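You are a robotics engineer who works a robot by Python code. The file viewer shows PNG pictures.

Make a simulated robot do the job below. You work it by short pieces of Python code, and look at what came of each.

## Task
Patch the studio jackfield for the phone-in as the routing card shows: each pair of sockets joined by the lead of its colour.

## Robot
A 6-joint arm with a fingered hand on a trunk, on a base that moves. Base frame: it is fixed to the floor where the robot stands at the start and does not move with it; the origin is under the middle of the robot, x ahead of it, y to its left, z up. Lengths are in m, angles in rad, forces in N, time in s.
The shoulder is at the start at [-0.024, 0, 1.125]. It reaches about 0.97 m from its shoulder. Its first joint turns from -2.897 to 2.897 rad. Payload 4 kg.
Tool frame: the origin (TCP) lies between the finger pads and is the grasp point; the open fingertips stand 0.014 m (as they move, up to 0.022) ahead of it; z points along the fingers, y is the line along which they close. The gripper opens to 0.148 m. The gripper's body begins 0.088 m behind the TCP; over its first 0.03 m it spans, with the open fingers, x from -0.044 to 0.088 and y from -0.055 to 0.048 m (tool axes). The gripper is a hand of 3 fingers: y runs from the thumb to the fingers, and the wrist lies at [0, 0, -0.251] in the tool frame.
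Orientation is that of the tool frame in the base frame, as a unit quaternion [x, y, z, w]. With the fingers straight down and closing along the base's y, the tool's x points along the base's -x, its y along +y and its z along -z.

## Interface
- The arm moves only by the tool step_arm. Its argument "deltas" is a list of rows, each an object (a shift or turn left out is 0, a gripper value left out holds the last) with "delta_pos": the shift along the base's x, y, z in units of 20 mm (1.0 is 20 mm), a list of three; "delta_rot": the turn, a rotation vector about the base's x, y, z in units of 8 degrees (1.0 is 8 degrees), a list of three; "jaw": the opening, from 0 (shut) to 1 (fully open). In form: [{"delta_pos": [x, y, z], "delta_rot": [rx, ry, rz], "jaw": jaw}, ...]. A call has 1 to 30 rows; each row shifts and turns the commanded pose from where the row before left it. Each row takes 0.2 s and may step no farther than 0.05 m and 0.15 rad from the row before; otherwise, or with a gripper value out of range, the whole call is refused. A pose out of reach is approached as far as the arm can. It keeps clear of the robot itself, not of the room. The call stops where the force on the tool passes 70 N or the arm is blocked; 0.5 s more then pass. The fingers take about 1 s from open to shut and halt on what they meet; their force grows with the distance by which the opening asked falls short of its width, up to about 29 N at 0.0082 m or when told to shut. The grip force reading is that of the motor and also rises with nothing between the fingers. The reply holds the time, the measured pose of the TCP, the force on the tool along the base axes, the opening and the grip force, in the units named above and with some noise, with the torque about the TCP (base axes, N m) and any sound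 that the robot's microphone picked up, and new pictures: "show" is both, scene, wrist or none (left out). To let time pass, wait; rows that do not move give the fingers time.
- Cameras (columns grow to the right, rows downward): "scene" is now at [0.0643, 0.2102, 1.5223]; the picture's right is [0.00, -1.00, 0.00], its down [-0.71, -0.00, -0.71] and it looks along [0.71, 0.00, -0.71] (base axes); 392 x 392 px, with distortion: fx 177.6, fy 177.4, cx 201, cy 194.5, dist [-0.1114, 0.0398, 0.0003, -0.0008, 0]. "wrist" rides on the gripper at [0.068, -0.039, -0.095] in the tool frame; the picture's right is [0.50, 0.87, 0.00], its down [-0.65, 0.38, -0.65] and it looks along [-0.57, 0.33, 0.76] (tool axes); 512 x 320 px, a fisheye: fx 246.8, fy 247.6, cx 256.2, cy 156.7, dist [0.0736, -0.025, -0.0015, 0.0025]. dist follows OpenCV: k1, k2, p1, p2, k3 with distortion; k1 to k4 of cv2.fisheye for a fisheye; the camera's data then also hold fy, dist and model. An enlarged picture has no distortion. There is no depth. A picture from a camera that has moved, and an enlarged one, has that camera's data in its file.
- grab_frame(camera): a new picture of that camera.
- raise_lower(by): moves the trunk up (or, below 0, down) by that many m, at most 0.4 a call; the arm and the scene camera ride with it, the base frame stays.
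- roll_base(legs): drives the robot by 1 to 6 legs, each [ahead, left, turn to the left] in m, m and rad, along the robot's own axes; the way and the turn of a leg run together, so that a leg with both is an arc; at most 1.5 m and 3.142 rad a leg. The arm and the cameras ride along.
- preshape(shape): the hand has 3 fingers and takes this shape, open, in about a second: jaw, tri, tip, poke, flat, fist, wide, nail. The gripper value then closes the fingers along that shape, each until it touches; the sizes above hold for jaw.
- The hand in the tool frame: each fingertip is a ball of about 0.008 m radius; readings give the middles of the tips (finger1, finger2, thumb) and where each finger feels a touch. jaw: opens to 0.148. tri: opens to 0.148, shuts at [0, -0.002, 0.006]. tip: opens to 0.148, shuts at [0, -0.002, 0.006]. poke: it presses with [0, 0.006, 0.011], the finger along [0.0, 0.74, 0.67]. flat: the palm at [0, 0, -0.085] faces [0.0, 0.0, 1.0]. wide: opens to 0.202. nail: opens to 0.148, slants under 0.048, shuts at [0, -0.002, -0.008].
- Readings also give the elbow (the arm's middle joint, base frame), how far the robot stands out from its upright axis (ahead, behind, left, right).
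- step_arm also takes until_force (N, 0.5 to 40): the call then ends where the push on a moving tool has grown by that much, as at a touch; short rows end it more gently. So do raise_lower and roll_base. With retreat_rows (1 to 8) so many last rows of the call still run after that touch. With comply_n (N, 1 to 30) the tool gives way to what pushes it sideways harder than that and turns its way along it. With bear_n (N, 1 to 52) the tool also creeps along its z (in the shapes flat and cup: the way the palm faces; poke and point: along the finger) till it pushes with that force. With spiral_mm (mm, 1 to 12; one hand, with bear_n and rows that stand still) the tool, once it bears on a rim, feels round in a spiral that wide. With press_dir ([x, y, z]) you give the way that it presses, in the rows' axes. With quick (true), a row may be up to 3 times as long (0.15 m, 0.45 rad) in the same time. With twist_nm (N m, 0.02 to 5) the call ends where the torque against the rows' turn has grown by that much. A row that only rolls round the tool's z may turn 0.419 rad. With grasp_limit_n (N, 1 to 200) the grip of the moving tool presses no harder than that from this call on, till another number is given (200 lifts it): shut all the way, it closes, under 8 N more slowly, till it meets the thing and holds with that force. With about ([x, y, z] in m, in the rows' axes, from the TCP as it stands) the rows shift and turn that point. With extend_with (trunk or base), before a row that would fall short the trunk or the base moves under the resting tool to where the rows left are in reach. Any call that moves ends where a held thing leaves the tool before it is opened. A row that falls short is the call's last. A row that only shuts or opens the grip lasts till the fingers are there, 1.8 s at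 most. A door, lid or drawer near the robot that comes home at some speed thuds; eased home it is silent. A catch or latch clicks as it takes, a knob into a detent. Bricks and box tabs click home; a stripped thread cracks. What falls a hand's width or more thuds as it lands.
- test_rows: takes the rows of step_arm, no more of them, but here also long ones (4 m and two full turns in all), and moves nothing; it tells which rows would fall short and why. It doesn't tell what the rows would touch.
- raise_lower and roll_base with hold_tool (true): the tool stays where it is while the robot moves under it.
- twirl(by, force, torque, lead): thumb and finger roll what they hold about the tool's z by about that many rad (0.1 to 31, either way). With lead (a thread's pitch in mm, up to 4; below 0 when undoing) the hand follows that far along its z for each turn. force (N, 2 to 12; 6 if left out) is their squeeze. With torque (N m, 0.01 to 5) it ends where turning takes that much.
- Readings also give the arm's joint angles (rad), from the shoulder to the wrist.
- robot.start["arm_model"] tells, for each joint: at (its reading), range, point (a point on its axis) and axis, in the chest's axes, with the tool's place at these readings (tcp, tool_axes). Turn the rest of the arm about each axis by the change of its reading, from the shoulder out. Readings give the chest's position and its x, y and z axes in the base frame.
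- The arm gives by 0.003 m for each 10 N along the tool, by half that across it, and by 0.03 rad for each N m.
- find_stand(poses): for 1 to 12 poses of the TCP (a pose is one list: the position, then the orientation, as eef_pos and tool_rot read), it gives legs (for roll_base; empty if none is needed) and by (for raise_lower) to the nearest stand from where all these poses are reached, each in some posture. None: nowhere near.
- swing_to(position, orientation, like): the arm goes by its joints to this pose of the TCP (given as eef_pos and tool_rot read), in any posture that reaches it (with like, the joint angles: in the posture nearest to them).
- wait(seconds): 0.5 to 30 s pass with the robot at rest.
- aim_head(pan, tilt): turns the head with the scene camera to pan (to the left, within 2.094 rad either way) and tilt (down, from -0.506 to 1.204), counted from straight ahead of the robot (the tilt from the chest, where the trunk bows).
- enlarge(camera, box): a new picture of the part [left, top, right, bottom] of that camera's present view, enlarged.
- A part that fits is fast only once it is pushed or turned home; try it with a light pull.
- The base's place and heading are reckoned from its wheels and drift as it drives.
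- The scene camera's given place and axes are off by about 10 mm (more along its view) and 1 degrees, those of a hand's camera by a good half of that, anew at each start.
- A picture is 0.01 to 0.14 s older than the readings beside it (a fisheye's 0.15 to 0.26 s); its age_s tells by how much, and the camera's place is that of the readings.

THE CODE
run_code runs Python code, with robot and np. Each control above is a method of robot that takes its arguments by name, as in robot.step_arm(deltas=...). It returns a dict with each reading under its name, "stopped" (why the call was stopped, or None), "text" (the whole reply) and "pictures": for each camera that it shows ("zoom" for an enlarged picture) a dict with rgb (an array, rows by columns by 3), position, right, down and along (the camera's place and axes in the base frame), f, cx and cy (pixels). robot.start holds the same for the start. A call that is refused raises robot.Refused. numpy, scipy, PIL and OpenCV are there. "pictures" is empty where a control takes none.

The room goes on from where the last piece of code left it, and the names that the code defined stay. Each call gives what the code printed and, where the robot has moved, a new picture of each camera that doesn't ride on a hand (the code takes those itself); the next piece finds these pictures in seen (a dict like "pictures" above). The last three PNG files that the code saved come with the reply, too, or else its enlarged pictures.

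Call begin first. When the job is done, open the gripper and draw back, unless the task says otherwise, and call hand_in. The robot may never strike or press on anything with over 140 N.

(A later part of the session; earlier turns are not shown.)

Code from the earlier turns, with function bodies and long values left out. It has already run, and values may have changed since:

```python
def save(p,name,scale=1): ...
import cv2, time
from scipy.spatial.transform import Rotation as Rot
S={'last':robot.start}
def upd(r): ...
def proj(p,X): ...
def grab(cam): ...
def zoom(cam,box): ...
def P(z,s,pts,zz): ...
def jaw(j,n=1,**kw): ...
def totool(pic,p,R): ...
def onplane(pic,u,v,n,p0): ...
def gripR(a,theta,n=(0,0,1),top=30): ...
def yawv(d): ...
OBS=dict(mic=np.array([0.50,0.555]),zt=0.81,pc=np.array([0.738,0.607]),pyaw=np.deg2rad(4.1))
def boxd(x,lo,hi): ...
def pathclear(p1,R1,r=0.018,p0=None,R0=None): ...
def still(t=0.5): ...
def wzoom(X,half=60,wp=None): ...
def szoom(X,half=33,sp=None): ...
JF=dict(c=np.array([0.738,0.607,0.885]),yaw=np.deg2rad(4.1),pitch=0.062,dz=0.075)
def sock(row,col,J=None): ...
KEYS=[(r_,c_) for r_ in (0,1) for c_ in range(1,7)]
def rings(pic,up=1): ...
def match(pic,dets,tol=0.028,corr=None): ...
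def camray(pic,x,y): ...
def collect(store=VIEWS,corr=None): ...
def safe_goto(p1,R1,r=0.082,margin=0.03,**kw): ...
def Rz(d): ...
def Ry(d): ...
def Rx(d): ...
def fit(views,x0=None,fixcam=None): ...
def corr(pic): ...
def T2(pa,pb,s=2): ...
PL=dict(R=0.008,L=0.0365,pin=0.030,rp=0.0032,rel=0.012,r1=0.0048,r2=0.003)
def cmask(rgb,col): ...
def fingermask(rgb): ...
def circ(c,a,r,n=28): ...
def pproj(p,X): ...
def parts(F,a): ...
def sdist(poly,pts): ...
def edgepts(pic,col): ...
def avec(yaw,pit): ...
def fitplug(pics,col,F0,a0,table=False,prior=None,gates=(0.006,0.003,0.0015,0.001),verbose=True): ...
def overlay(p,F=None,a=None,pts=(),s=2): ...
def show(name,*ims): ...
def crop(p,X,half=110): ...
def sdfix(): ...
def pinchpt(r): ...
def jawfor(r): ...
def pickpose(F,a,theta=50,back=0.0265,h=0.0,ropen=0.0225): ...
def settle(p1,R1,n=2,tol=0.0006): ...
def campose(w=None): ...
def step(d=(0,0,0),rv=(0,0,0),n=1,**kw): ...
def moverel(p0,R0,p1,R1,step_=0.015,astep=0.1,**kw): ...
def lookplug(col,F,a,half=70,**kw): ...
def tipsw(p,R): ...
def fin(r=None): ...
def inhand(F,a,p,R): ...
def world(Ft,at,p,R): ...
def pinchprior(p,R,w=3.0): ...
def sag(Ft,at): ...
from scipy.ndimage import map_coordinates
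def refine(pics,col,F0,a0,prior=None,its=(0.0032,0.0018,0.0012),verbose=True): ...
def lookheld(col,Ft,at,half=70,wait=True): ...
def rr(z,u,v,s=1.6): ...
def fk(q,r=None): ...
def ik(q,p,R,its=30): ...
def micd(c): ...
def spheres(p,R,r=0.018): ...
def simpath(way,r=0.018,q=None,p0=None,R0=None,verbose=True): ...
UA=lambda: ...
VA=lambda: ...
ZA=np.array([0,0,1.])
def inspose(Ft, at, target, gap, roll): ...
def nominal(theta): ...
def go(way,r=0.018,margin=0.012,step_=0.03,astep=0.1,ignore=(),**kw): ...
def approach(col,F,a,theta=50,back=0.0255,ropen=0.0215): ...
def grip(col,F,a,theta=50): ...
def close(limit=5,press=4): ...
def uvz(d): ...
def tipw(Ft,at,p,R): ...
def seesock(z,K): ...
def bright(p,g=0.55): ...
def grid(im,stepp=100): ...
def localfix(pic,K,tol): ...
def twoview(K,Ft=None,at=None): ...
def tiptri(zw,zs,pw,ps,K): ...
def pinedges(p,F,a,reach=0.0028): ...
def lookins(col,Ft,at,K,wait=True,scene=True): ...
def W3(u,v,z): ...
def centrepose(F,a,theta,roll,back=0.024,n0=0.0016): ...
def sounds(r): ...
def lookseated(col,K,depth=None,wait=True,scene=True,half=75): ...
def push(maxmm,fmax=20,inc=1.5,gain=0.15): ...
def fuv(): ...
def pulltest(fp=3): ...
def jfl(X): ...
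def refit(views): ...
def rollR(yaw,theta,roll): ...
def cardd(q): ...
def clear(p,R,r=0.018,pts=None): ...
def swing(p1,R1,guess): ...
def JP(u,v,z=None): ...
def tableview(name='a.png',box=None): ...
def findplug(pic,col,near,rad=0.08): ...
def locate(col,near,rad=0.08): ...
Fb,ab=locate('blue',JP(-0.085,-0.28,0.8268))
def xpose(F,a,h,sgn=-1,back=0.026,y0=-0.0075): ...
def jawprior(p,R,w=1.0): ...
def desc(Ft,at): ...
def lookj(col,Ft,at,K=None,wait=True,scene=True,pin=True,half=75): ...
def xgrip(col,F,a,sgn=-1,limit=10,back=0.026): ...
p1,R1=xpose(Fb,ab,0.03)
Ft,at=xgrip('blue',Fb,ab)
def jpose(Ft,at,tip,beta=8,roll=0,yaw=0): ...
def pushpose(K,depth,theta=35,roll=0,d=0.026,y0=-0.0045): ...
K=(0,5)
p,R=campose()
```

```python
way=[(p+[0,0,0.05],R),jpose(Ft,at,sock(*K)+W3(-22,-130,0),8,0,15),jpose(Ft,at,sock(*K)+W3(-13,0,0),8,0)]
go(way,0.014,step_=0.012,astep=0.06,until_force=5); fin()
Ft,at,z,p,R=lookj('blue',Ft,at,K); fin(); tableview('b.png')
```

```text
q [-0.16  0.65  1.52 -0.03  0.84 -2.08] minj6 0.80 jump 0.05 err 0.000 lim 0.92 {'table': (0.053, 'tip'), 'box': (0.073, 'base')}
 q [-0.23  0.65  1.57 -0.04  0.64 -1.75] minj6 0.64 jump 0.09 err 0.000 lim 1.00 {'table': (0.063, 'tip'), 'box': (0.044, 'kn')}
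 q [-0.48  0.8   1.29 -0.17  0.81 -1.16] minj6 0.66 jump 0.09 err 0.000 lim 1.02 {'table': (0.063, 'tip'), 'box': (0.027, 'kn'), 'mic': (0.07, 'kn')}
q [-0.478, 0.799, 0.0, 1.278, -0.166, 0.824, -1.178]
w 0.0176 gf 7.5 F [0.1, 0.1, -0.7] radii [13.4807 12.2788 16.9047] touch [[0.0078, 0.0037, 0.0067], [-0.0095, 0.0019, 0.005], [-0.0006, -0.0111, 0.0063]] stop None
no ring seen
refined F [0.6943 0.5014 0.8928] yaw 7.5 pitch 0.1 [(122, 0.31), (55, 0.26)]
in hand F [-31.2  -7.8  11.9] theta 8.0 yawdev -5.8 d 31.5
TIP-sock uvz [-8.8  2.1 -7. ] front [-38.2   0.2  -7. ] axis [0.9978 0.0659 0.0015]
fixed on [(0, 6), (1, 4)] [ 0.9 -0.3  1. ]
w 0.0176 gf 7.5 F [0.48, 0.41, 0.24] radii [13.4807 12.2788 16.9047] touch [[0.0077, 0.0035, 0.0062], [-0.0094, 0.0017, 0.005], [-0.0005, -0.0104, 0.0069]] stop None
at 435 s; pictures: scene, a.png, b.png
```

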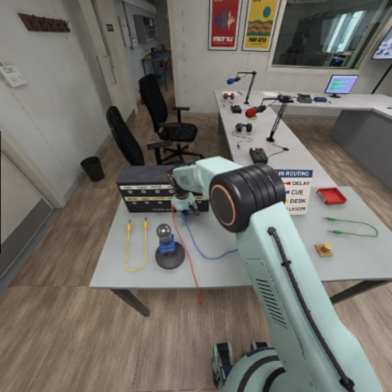

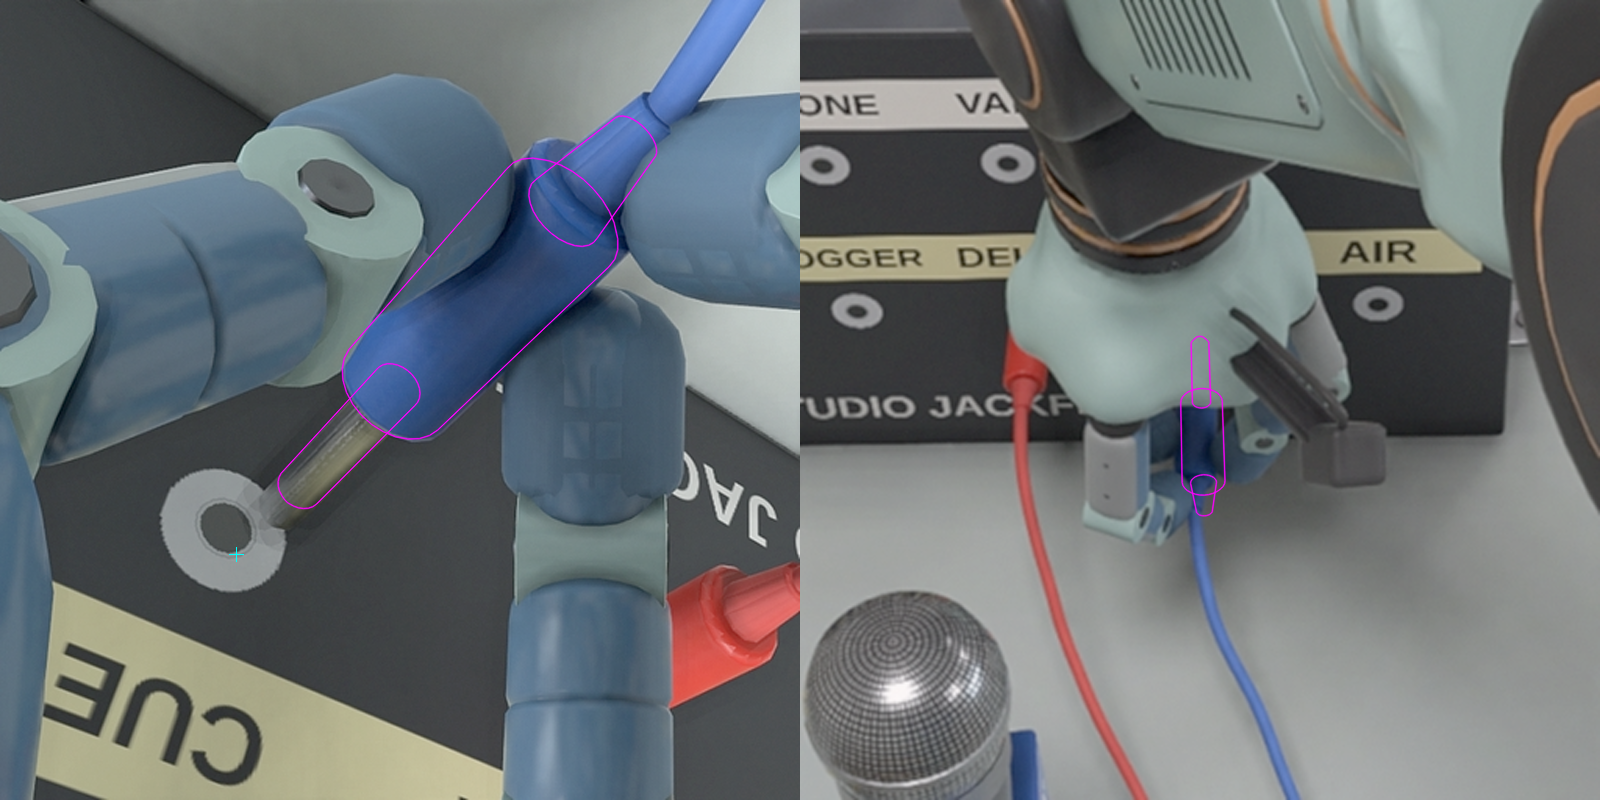

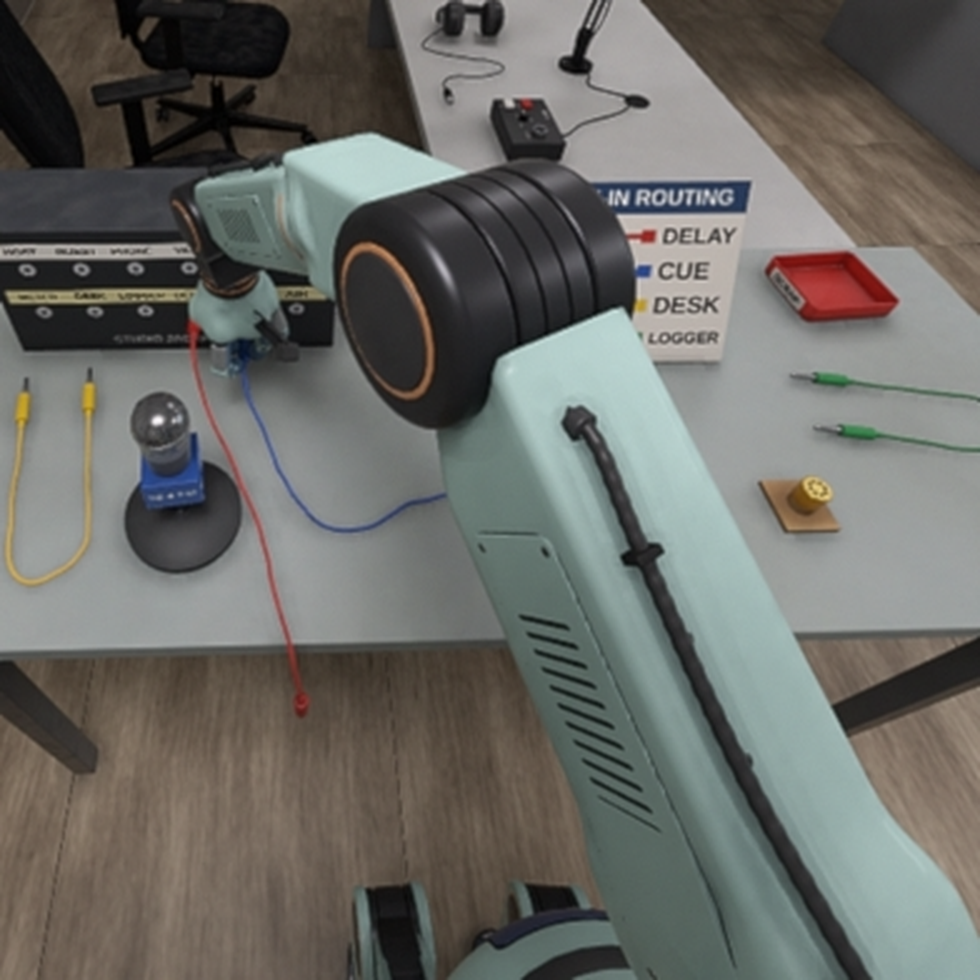

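```python
hs=cv2.cvtColor(cv2.GaussianBlur(z['rgb'],(0,0),1),cv2.COLOR_RGB2HSV); k=512/800
for n_,(u,v) in dict(p1=(400,380),p2=(480,320),p3=(450,310),p4=(540,200),p5=(545,160),p6=(610,150),p7=(520,330),f1=(420,130),f2=(470,230),f3=(600,400),f4=(700,220),f5=(550,330),f6=(260,280),panel=(300,620)).items(): print(n_,hs[int(v*k),int(u*k)],end='; ')
def ringfit(pic,K,rng=0.009):
    g=cv2.GaussianBlur(100*np.log(pic['rgb'].astype(np.float32).mean(2)+10),(0,0),0.8)
    t=np.linspace(0,2*np.pi,72,endpoint=False); D=np.outer(np.cos(t),VA())+np.outer(np.sin(t),ZA); S0=sock(*K)
    def sc(dv,dz,w):
        c=S0+VA()*dv+ZA*dz; f=lambda r:(lambda q:map_coordinates(g,[q[:,1],q[:,0]],order=1,mode='nearest'))(pproj(pic,c+D*r))
        return np.clip(f(RR-w)-f(RR+w),-10,45).sum()+0.5*np.clip(f(0.0042+w)-f(0.0042-w),-10,45).sum()
    best=(0,0)
    for w,st,n in ((0.0012,0.001,int(rng/0.001)),(0.0005,0.0003,4),(0.0003,0.0001,3)):
        c=[(sc(best[0]+i*st,best[1]+j*st,w),best[0]+i*st,best[1]+j*st) for i in range(-n,n+1) for j in range(-n,n+1)]; m=max(c); best=m[1:]
    return S0+VA()*best[0]+ZA*best[1],m[0]
RR=0.0090
for RR in (0.0085,0.009,0.0093,0.0096):
    X,s_=ringfit(z,K); print(RR,uvz(X-sock(*K)),s_)
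```

```text
p1 [110 187 128]; p2 [111 170  78]; p3 [110 185  80]; p4 [111 159 114]; p5 [110 185 121]; p6 [111 163 164]; p7 [109 203  68]; f1 [104 114  94]; f2 [105 110  72]; f3 [104 124  74]; f4 [105 107 119]; f5 [107 179  30]; f6 [104 107  86]; panel [100  21  36]; 0.0085 [-0.  -3.  -2.7] 2251.6313
0.009 [ 0.  -2.9 -3. ] 3721.9336
0.0093 [-0.  -2.7 -2.8] 3752.0945
0.0096 [ 0.  -2.4 -2.9] 2489.1348
at 435 s; pictures: none, as the robot has not moved
```

```python
RR=0.00915
def fingermask(rgb):
    h=cv2.cvtColor(cv2.GaussianBlur(rgb,(0,0),0.7),cv2.COLOR_RGB2HSV).astype(int); H,Sx,V=h[...,0],h[...,1],h[...,2]
    return ((H>95)&(H<=107)&(Sx>60)&(V>35)).astype(np.uint8)
FILLED=set([(0,4)])
def camshift(K,w=None,z=None):
    # shift of the (corrected) camera that makes the seen rings lie on the grid
    w=w or grab('wrist'); wc=corr(w); rays=[]; used=[]
    for k in sorted(KEYS,key=lambda k:np.linalg.norm(sock(*k)-sock(*K)))[:8]:
        X=sock(*k); d=X-wc['position']
        if k in FILLED and k!=K: continue
        if d@wc['along']<0.02 or abs(d@UA())/np.linalg.norm(d)<0.25: continue
        c=proj(wc,X)[0]
        if not(15<c[0]<497 and 15<c[1]<305): continue
        zz=corr(wzoom(X,43,w)); Xs,s_=ringfit(zz,k,0.007)
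        if s_>(1700 if k==K else 2900): rays.append((k,(Xs-zz['position'])/np.linalg.norm(Xs-zz['position']),3.0 if k==K else 1.0)); used.append((k,int(s_)))
        if len(rays)>=5: break
    if not rays: print('no rings'); return np.zeros(3)
    A_=np.eye(3)*0.01; b=np.zeros(3)
    for k,d,wt in rays:
        M=(np.eye(3)-np.outer(d,d))*wt; A_+=M; b+=M@(sock(*k)-wc['position'])
    sh=np.linalg.solve(A_,b); e=[np.linalg.norm((np.eye(3)-np.outer(d,d))@(sock(*k)-wc['position']-sh))*1000 for k,d,_ in rays]
    print('cam shift',uvz(sh),used,np.round(e,1)); return sh
def shifted(z,sh): q=dict(z); q['position']=z['position']+sh; return q
def lookj(col,Ft,at,K=None,wait=True,scene=True,pin=True,half=75,fit=True):
    if wait: still()
    w=grab('wrist'); p,R=campose(w); Fw,aw=world(Ft,at,p,R); z=corr(wzoom(Fw-aw*0.004,half,w))
    if K is not None:
        sh=camshift(K,w); z=shifted(z,sh); p=p+sh
    Fw,aw=world(Ft,at,p,R); pr=jawprior(p,R); F1,a1=Fw,aw
    def prior(F,a): return np.r_[pr(F,a),(F-Fw)*1000*0.5,(a-aw)*57*0.15]
    if fit:
        F1,a1=fitplug([z],col,Fw,aw,prior=prior,gates=(0.003,0.0015,0.001),verbose=False)
        if pin: F1,a1=refine([z],col,F1,a1,prior=prior,its=(0.002,0.0014,0.001))
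    Ft,at=inhand(F1,a1,p,R); desc(Ft,at)
    ims=[overlay(bright(z,0.7),F1,a1,[] if K is None else [sock(*K)],s=800/512)]
    if K is not None: print('TIP-sock uvz',uvz(F1+a1*PL['pin']-sock(*K)),'front',uvz(F1-sock(*K)),'axis',uvz(a1)/1000)
    if scene: ims.append(overlay(bright(szoom(F1,30),0.7),s=800/392))
    show('a.png',*ims)
    return Ft,at,z,p,R
JF['c']=JF['c']+W3(0,-1.5,-2.0)
Ft0=np.array([-0.0285,-0.0083,0.0084]); at0=np.array([-np.cos(np.deg2rad(9.3)),-np.sin(np.deg2rad(9.3)),0.0087]); at0/=np.linalg.norm(at0)
Ft,at,z,p,R=lookj('blue',Ft0,at0,K,wait=False,scene=False)
im=overlay(z,s=800/512)
for e in edgepts(z,'blue'): cv2.circle(im,tuple(np.round((e+0.5)*800/512-0.5).astype(int).tolist()),1,(0,255,0),-1)
show('b.png',im)
```

```text
cam shift [-0.2  1.2  0.9] [((0, 5), 3727), ((1, 6), 4491), ((0, 3), 4275)] [0.  0.2 0.1]
refined F [0.6911 0.5011 0.8967] yaw 4.4 pitch 6.8 [(198, 0.17), (71, 0.14)]
in hand F [-28.4  -8.6   8.5] theta 1.2 yawdev -9.0 d 28.1
TIP-sock uvz [-12.2   2.    2.3] front [-41.4   1.6  -1.2] axis [0.9928 0.0118 0.119 ]
at 435 s; pictures: a.png, b.png
```

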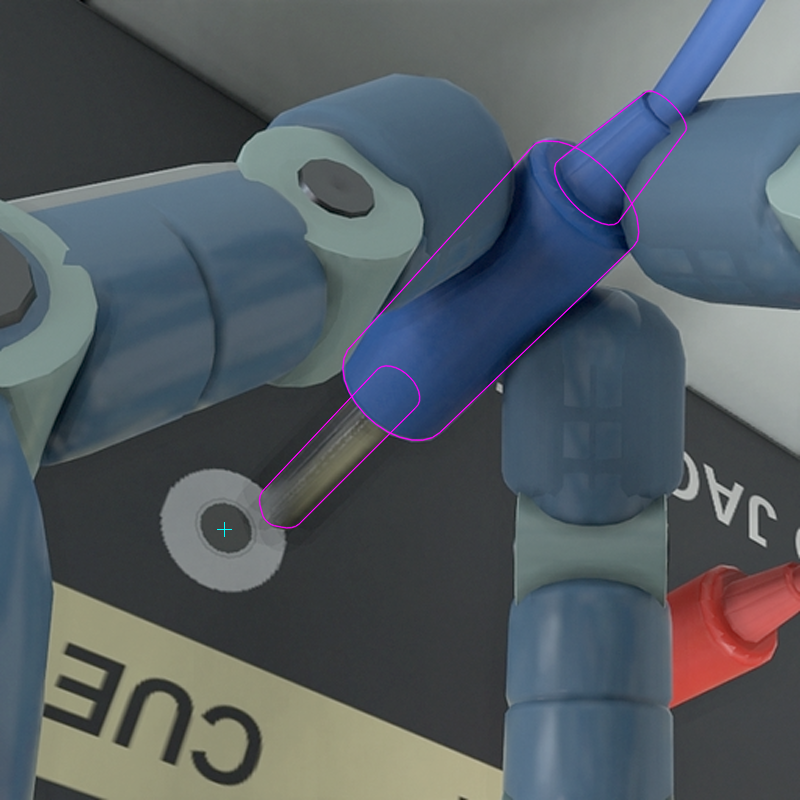

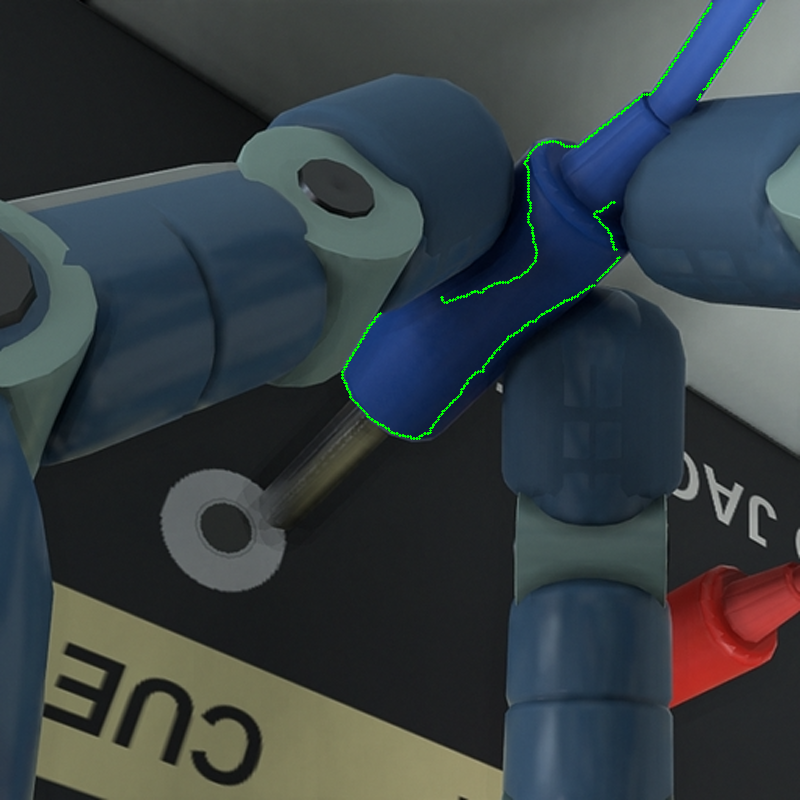

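```python
def cmask(rgb,col):
    h=cv2.cvtColor(cv2.GaussianBlur(rgb,(0,0),0.7),cv2.COLOR_RGB2HSV).astype(int); H,Sx,V=h[...,0],h[...,1],h[...,2]
    m={'red':((H<9)|(H>171))&(Sx>110)&(V>30),'yellow':(H>17)&(H<32)&(Sx>135)&(V>35),
       'green':(H>55)&(H<82)&(Sx>100)&(V>22),'blue':(H>107)&(H<122)&(Sx>130)&(V>26)}[col]
    return cv2.morphologyEx(m.astype(np.uint8),cv2.MORPH_CLOSE,np.ones((3,3),np.uint8))
d=sock(*K)+W3(-4,0,0)-tipw(Ft,at,p,R); step(d,n=4)
Ft,at,z,p,R=lookj('blue',Ft,at,K,scene=False,fit=False); fin()
d=sock(*K)+W3(-4,0,0)-tipw(Ft,at,p,R); d-=UA()*(d@UA()); print(uvz(d)); step(d,n=2)
r=step(W3(10,0,0.5),n=10,until_force=2.0); fin()
Ft_,at_,z,p,R=lookj('blue',Ft,at,K,pin=False); fin()
```

```text
cam shift [-0.4 -0.   0.5] [((0, 5), 3202), ((1, 6), 4446), ((0, 3), 4232)] [0.1 0.2 0.3]
in hand F [-28.4  -8.6   8.5] theta 1.2 yawdev -9.0 d 28.1
TIP-sock uvz [-3.   0.4 -0.9] front [-32.3   0.   -4.4] axis [0.9929 0.012  0.1185]
w 0.0176 gf 6.9 F [-0.24, -0.3, -0.3] radii [13.4807 12.2788 16.9047] touch [[0.0086, 0.0043, 0.0064], [-0.0094, 0.0021, 0.0048], [-0.0011, -0.0109, 0.0064]] stop None
[-0.  -0.4  0.9]
w 0.0176 gf 7.3 F [-0.1, -0.6, -0.8] radii [13.4807 12.2788 16.9047] touch [[0.0082, 0.0022, 0.005], [-0.0086, 0.0021, 0.0046], [-0.0006, -0.0114, 0.0066]] stop None
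cam shift [-0.6 -0.5  0.8] [((0, 5), 3175), ((1, 5), 3679), ((1, 6), 4406), ((0, 3), 4231)] [0.  0.3 0.3 0.5]
in hand F [-28.2  -9.1   8.8] theta 2.9 yawdev -9.4 d 27.9
TIP-sock uvz [ 5.5 -0.8  0.2] front [-23.9  -0.9  -2.5] axis [0.996  0.0045 0.0895]
w 0.0176 gf 7.5 F [-0.48, -0.08, -0.18] radii [13.4807 12.2788 16.9047] touch [[0.008, 0.0031, 0.0058], [-0.009, 0.0022, 0.0047], [-0.0015, -0.0115, 0.0073]] stop None
at 440 s; pictures: scene, a.png
```

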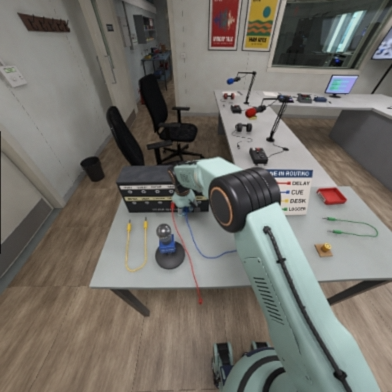

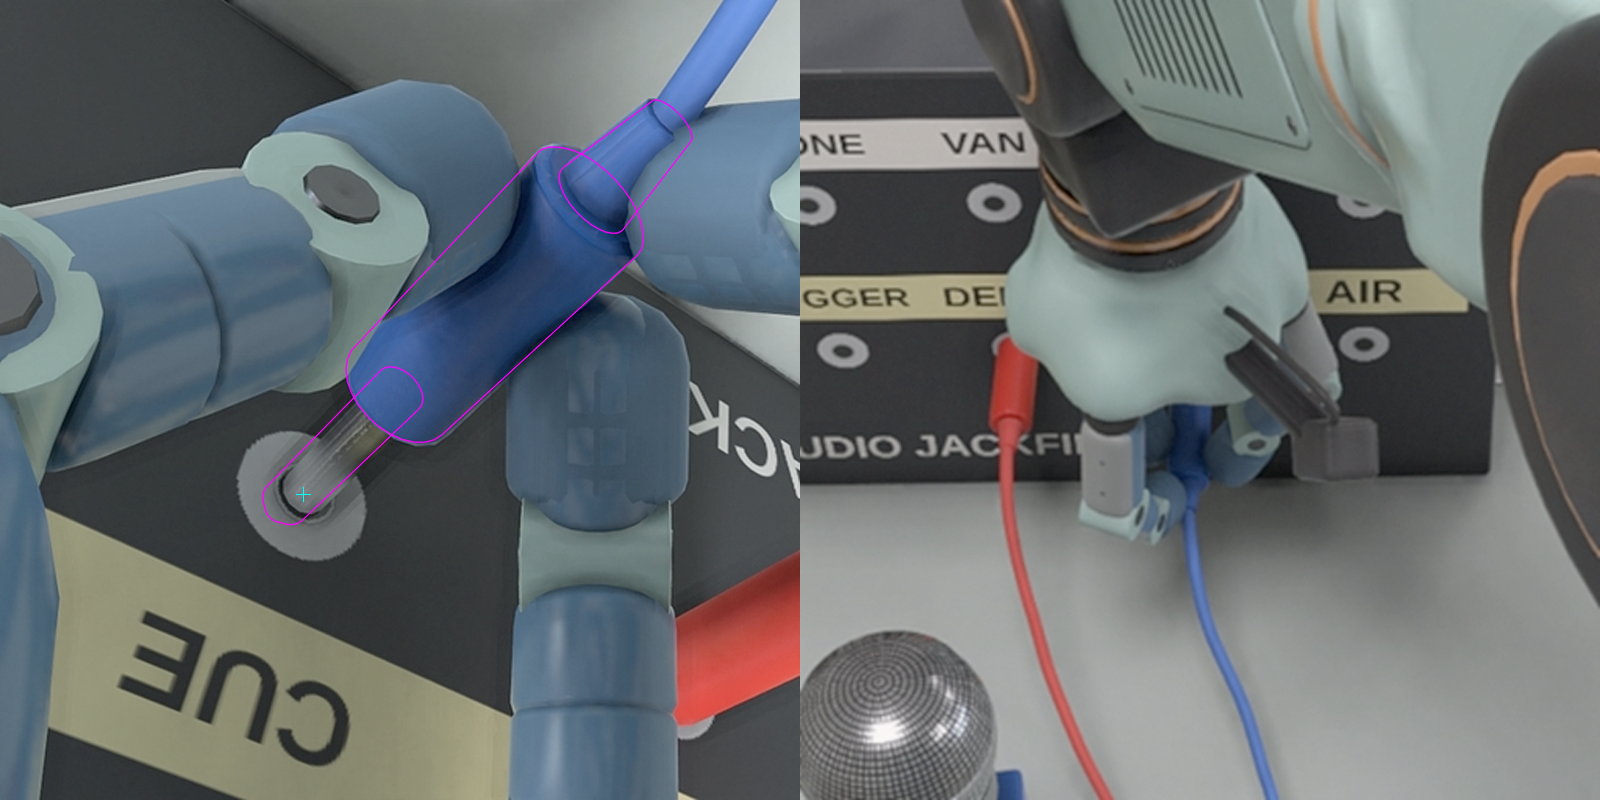

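```python
def pivot(deg,shift,Pt=np.array([0,-0.004,0.0065]),n=8,**kw):
    p,R=campose(); c=R.apply(Pt)+p; dR=Rot.from_rotvec(-VA()*np.deg2rad(deg)); R1=dR*R; p1=c+shift-R1.apply(Pt)
    return moverel(p,R,p1,R1,np.linalg.norm(p1-p)/n+1e-9,abs(np.deg2rad(deg))/n+1e-9,**kw)
r=pivot(0,W3(2.5,0,4.5),n=4); fin()
r=pivot(12,W3(1,0,0.5)); fin(); print(fuv(),r['wrist_torque'])
Ft_,at_,z,p,R=lookj('blue',np.array([-0.0275,-0.0088,0.0135]),np.array([-0.93,-0.16,0.33])/np.linalg.norm([-0.93,-0.16,0.33]),K,pin=False); fin(); print(fuv())
```

```text
w 0.0168 gf 7.5 F [-0.9, 0.0, 0.2] radii [13.4807 12.2788 15.5   ] touch [[0.007, 0.0031, 0.0064], [-0.0089, 0.002, 0.0054], [-0.0009, -0.0111, 0.0068]] stop None
w 0.0168 gf 10.0 F [-3.6, -0.3, -1.0] radii [12.1659 10.7564 15.5   ] touch [[0.0074, 0.004, 0.0057], [-0.0069, 0.0031, 0.0108], [0.0005, -0.0102, 0.0069]] stop None
[-3.6 -0.1 -1. ] [0.02, 0.05, 0.0]
cam shift [-1.4 -0.5 -0.2] [((0, 5), 1870), ((0, 6), 3675), ((1, 5), 3781), ((1, 6), 4127), ((0, 3), 4159)] [0.2 0.1 0.1 0.3 0.9]
in hand F [-24.7  -9.1  16.3] theta 21.5 yawdev -11.6 d 26.1
TIP-sock uvz [ 7.2 -2.7  0.2] front [-22.2  -1.3   0.8] axis [ 0.9988 -0.0467 -0.0176]
w 0.0167 gf 9.7 F [-3.53, -0.01, -0.92] radii [12.1659 10.7564 15.5   ] touch [[0.0067, 0.0041, 0.0058], [-0.0067, 0.0035, 0.011], [0.0001, -0.0114, 0.0073]] stop None
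[-3.5  0.2 -0.9]
at 444 s; pictures: scene, a.png
```

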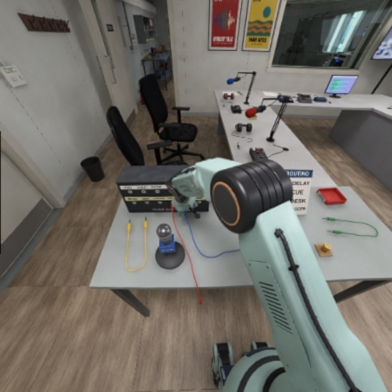

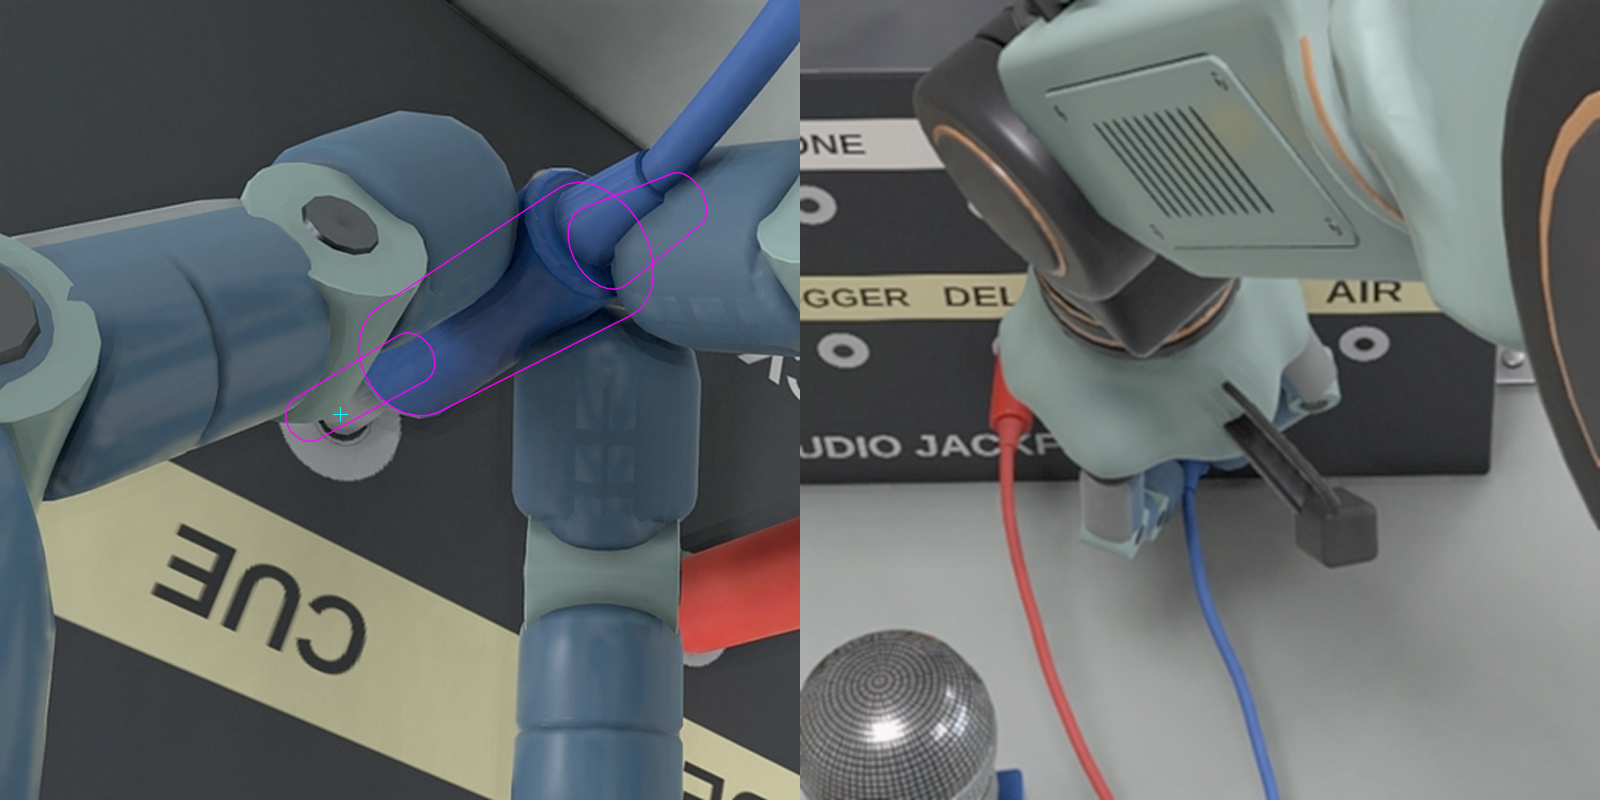

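```python
push(6,fmax=12); fin()
step(W3(-1,0,0))
r=pivot(16,W3(0,0,0),n=10,until_force=6); fin(); still(); print(fuv(),S['last']['wrist_torque'],S['last']['joint angles'])
p,R=campose(); print(clear(p,R,0.012,fk(S['last']['joint angles'])[0]))
w=grab('wrist'); z=corr(wzoom(sock(*K)-UA()*0.025,75,w)); show('a.png',overlay(bright(z,0.7),pts=[sock(*K)],s=1.56),overlay(bright(szoom(sock(*K)-UA()*0.1,45),0.7),s=2))
print('pinch point',uvz(R.apply([0,-0.004,0.0065])+p-sock(*K)))
```

```text
1.5 [-4.9  1.2 -0.7] gf 10.5 w 0.0166 [] 
3.0 [-7.3  0.4  0.1] gf 10.0 w 0.0164 [] 
4.5 [-7.4  0.3  0.8] gf 10.1 w 0.0163 [] 
6.0 [-7.  -0.   1.6] gf 10.1 w 0.0169 [] 
w 0.0169 gf 10.1 F [-7.03, -0.5, 1.65] radii [13.025  10.7564 15.5   ] touch [[0.0067, 0.0043, 0.0053], [-0.0061, 0.0018, 0.0096], [-0.0002, -0.0106, 0.007]] stop None
w 0.0164 gf 10.0 F [-3.2, 0.5, 0.2] radii [10.2069  9.6876 15.5   ] touch [[0.0058, 0.0025, 0.0049], [-0.0062, 0.0022, 0.0121], [0.0, -0.0109, 0.007]] stop None
[-2.8  0.5 -0.2] [0.03, 0.08, 0.04] [-0.545, 0.7, 0.0, 1.658, -1.332, 0.368, -0.021]
{'table': (0.065, 'tip'), 'box': (0.025, 'kn'), 'mic': (0.032, 'neck2'), 'card': (0.264, 'kn'), 'cap': (0.536, 'cam')}
pinch point [-44.1  -0.1   1.9]
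at 452 s; pictures: scene, a.png
```

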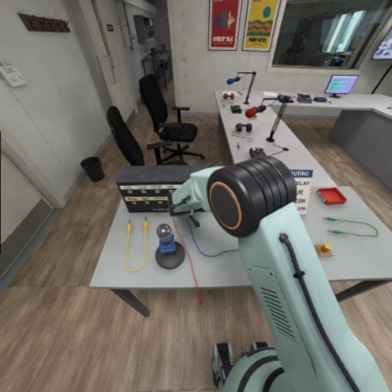

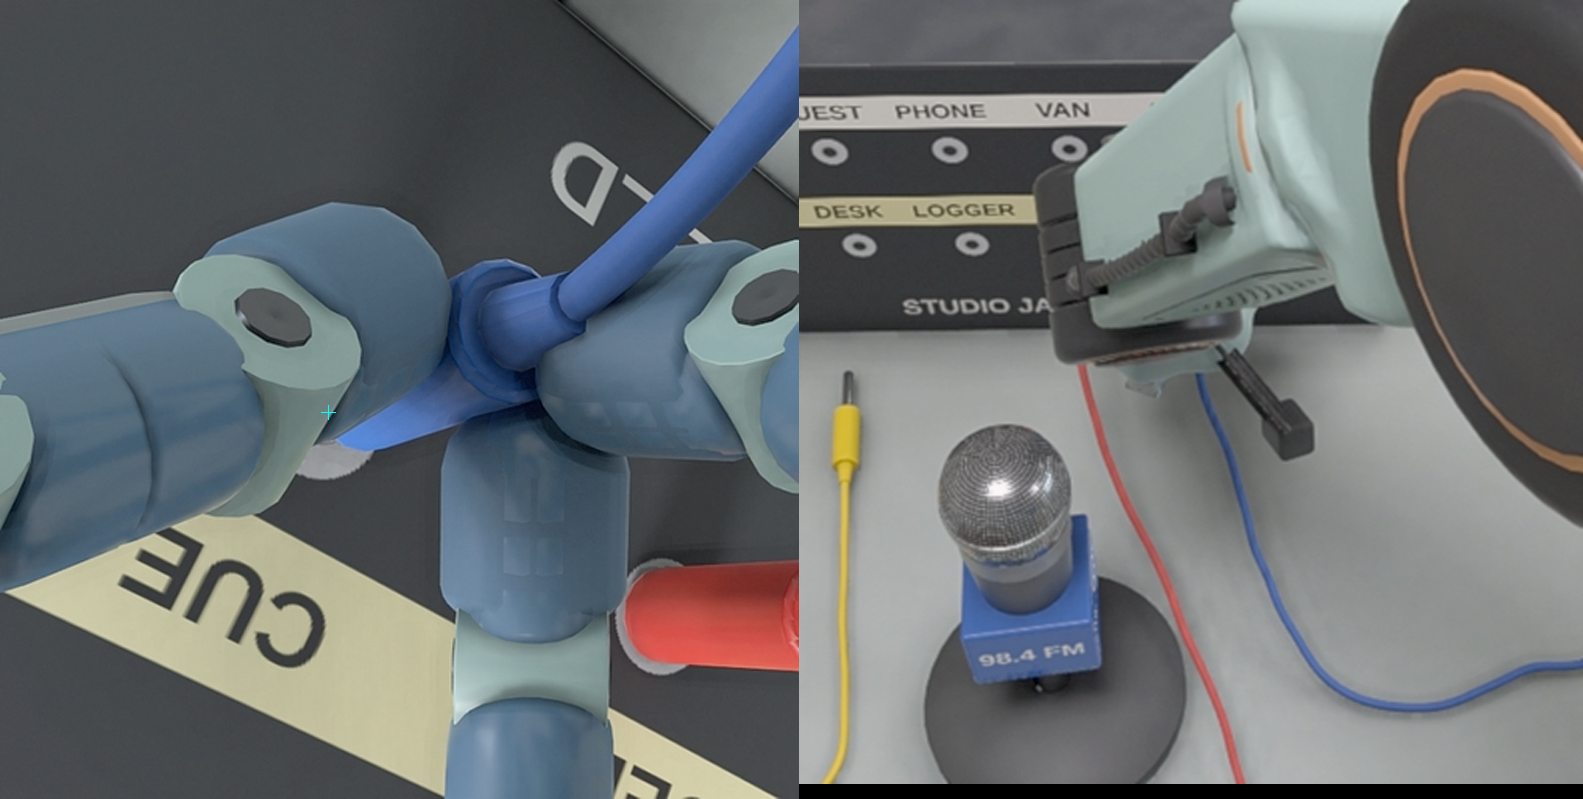

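```python
def push(maxmm,fmax=20,inc=1.5,gain=0.15,after=2):
    f=fuv(); tot=0; snap=None
    while tot<maxmm and -f[0]<fmax:
        d=W3(inc,np.clip(gain*f[1],-0.8,0.8),np.clip(gain*f[2],-0.8,0.8))
        r=upd(robot.step_arm(deltas=[{'delta_pos':(d/2/0.02).tolist()}]*2+[{},{},{}])); tot+=inc
        f=fuv(); print('%.1f'%tot,f,'gf',r['grip_force'],'w',r['width'],sounds(r),r['stopped'] or '')
        if sounds(r) and snap is None: snap=tot
        if r['stopped'] or r['width']<0.004 or (snap and tot>=snap+after*inc): break
    return snap
jaw(0.0,4,grasp_limit_n=18); fin()
snap=push(23,fmax=19); fin()
p,R=campose(); print('pinch point',uvz(R.apply([0,-0.004,0.0065])+p-sock(*K)),clear(p,R,0.012))
w=grab('wrist'); z=corr(wzoom(sock(*K)-UA()*0.025,75,w)); show('a.png',overlay(bright(z,0.7),pts=[sock(*K)],s=1.56))
```

```text
w 0.0151 gf 18.0 F [-2.53, 0.88, 0.27] radii [10.2069  8.7664 15.5   ] touch [[0.0056, 0.0034, 0.0058], [-0.0023, 0.0034, 0.0091], [0.0005, -0.0108, 0.0073]] stop None
1.5 [-4.4  0.2  1.2] gf 18.1 w 0.0152 [] 
3.0 [-7.  -0.2  1.2] gf 17.8 w 0.0152 [] 
4.5 [-10.    0.5   1.2] gf 18.1 w 0.0155 [] 
6.0 [-9.7 -0.8  2.5] gf 17.4 w 0.0155 [] 
7.5 [-12.1   0.8   0.8] gf 17.8 w 0.0155 [] 
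9.0 [-13.2   0.5   0.6] gf 18.1 w 0.0154 [] 
10.5 [-11.   -0.1   2.4] gf 18.4 w 0.0154 [] 
12.0 [-11.    0.6   1.5] gf 18.0 w 0.0154 [] 
13.5 [-9.3  1.2  0.1] gf 18.2 w 0.0154 [] 
15.0 [-9.8  1.5  1.1] gf 18.0 w 0.0154 [] 
16.5 [-9.9  0.7  1. ] gf 18.1 w 0.0154 ['heard: snap'] 
18.0 [-10.5   1.2   1.2] gf 17.5 w 0.0154 [] 
19.5 [-15.4   0.   -0.1] gf 18.5 w 0.0154 [] 
w 0.0154 gf 18.5 F [-15.34, -0.95, -0.1] radii [10.2069  8.7664 15.0213] touch [[0.0047, 0.0043, 0.0059], [-0.0012, 0.0032, 0.0089], [-0.0003, -0.0111, 0.0072]] stop None
pinch point [-31.2   1.2   4.2] {'table': (0.067, 'tip'), 'box': (0.012, 'kn'), 'mic': (0.038, 'wrist'), 'card': (0.263, 'kn'), 'cap': (0.54, 'cam')}
at 468 s; pictures: scene, a.png
```

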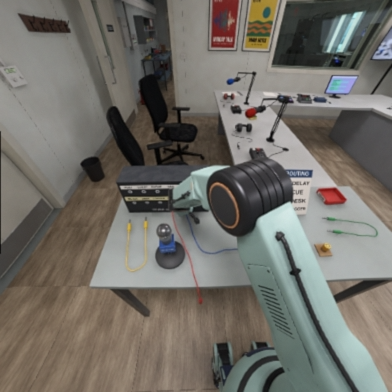

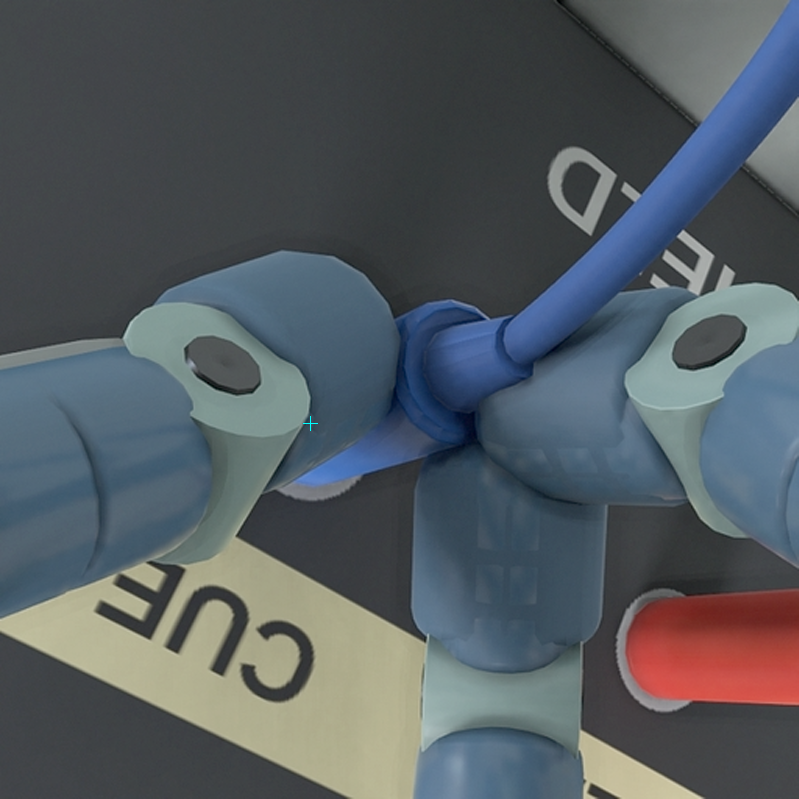

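```python
def release(col,K,r=0.024,lift=0.03):
    pulltest(); step(W3(0.6,0,0)); jaw(jawfor(r),3,grasp_limit_n=5); fin()
    p,R=campose(); zax=R.apply([0,0,1]); d=-zax*lift*0.5+ZA*lift*0.6
    go([(p+d,R)],r,step_=0.006,until_force=4,margin=0.0)
def lookseated(col,K,wait=True,scene=True,half=60,name='a.png'):
    if wait: still()
    S0=sock(*K); w=grab('wrist'); z=wzoom(S0-UA()*0.02,half,w); p,R=campose(z); FILLED.add(K); sh=camshift(K,w); z=shifted(corr(z),sh); p=p+sh
    e=edgepts(z,col); best=[]
    for dd in np.arange(0,0.034,0.0007):
        F0=S0-UA()*(PL['pin']-dd); pa=parts(F0,UA()); sc=((F0-z['position'])@z['along'])/z['f']
        d=np.minimum(sdist(pproj(z,pa[0]),e),sdist(pproj(z,pa[1]),e))*sc
        best.append((np.exp(-(d/0.001)**2).sum(),dd))
    dd=max(best)[1]; F0=S0-UA()*(PL['pin']-dd)
    def prior(F,a):
        X=F+a*((S0-F)@UA())/(a@UA())-S0
        return np.array([X@VA()*1000*2,X[2]*1000*2,a@VA()*57*0.5,a[2]*57*0.5])
    F1,a1=fitplug([z],col,F0,UA(),prior=prior,gates=(0.002,0.0012,0.001),verbose=False)
    print('front',uvz(F1-S0),'depth %.1f (scan %.1f)'%(((F1-S0)@UA()+PL['pin'])*1000,dd*1000),'axis',uvz(a1)/1000)
    ims=[overlay(bright(z,0.7),F1,a1,[S0],s=800/512)]
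    if scene: ims.append(overlay(bright(szoom(S0-UA()*0.02,30),0.7),s=800/392))
    show(name,*ims)
    return F1,a1,p,R
release('blue',K)
p,R=campose()
go([(p+W3(-15,-25,15),Rot.from_rotvec(VA()*np.deg2rad(18))*R)],0.024,step_=0.008,astep=0.05,until_force=4,margin=0.004)
F1,a1,p,R=lookseated('blue',K)
```

```text
pull [-11.3   0.3  -0.2] []
pull [-6.5  0.4 -0.8] []
pull [-1.3  0.5 -0.2] []
pull [1.9 0.4 1.6] []
pull [2.1 0.8 1.7] []
pull [3.2 0.5 0.3] []
w 0.0311 gf 0.1 F [0.11, 0.21, 0.23] radii [23.776  23.6315 23.2054] touch None stop None
 q [-0.55  0.65  1.64 -1.18  0.39 -0.17] minj6 0.38 jump 0.04 err 0.000 lim 0.92 {'table': (0.074, 'tip'), 'box': (0.014, 'tip'), 'mic': (0.044, 'neck2')}
q [-0.546, 0.648, 0.0, 1.648, -1.187, 0.391, -0.176]
 q [-0.47  0.65  1.47 -0.33  0.65 -1.06] minj6 0.41 jump 0.25 err 0.000 lim 0.95 {'box': (0.019, 'mid'), 'mic': (0.067, 'neck2')}
q [-0.468, 0.639, 0.0, 1.47, -0.323, 0.644, -1.058]
cam shift [-0.2  0.6 -0.5] [((0, 5), 2250), ((0, 6), 4089), ((1, 5), 4031), ((1, 4), 4185), ((0, 3), 4235)] [0.  0.3 0.1 0.2 0.2]
front [-1.6 -0.3  0.5] depth 27.9 (scan 28.7) axis [ 0.9999  0.005  -0.0133]
at 481 s; pictures: scene, a.png
```

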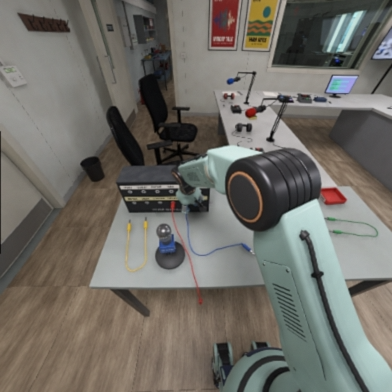

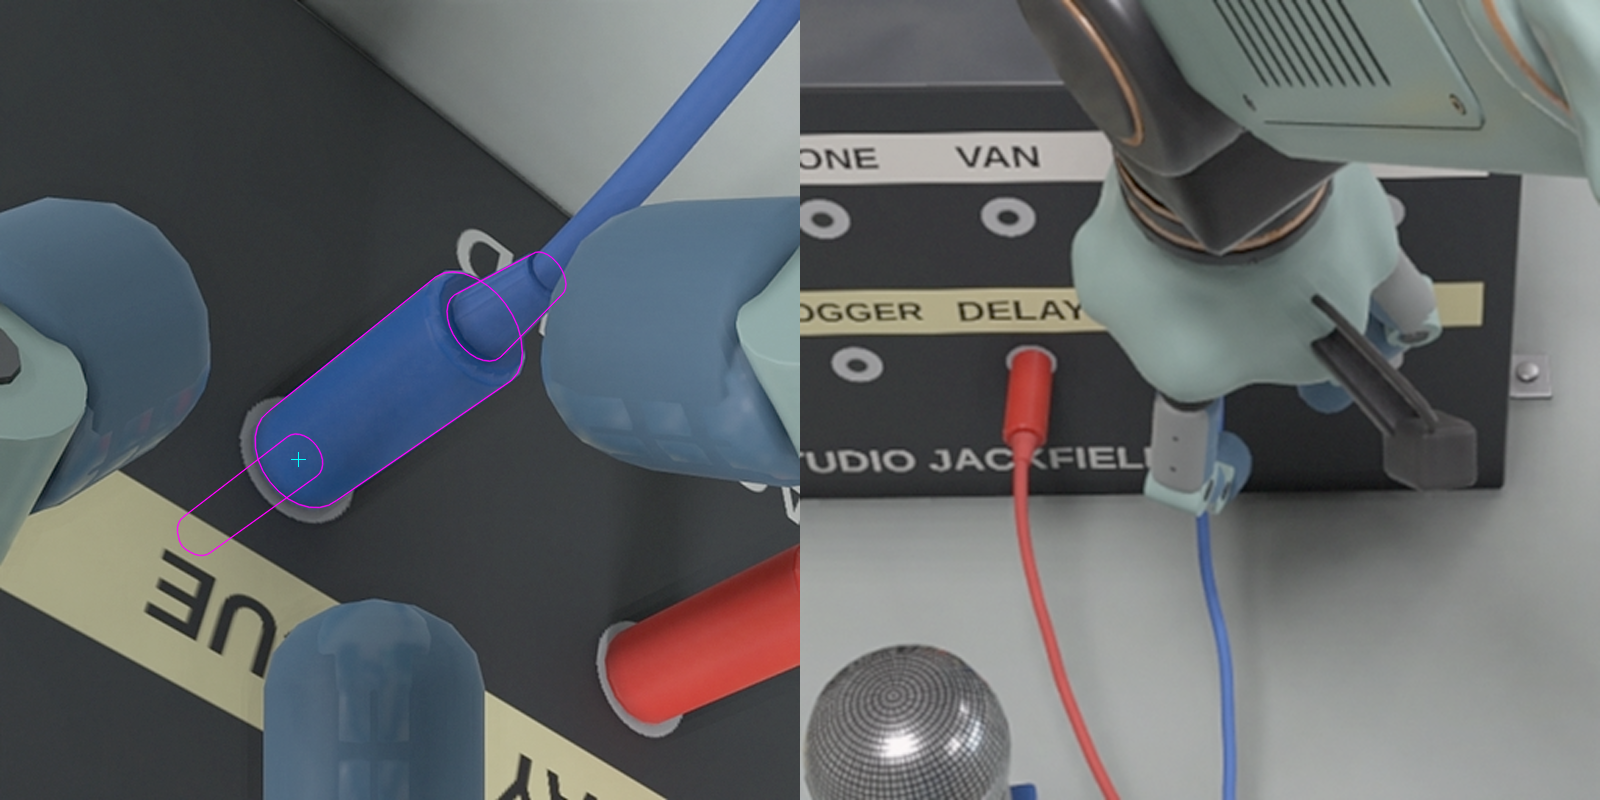

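```python
p,R=campose(); Rv=xpose(JP(0,0),yawv(20),0)[1]
if go([(p+W3(-30,-60,50),R),(JP(-0.18,-0.45,1.06),Rv)],0.024):
    tv=tableview('b.png',[130,170,290,310])
    r=upd(robot.roll_base(legs=[[0.0,-0.27,0]])); print(r['robot x, y, heading'],r['stopped'])
    ZG=zoom('scene',[190,170,330,300]); save(ZG,'a.png',2.5)
```

```text
q [-0.39  0.45  1.65 -0.28  0.63 -1.16] minj6 0.63 jump 0.05 err 0.000 lim 0.91 {'box': (0.027, 'kn')}
 q [ 0.17  0.26  1.72  0.03  1.03 -2.05] minj6 0.65 jump 0.08 err 0.000 lim 0.80 {'box': (0.058, 'kn')}
q [0.168, 0.26, 0.0, 1.726, 0.028, 1.026, -2.059]
[0.1209, -0.0672, 0.055] None
at 487 s; pictures: scene, b.png, a.png
```

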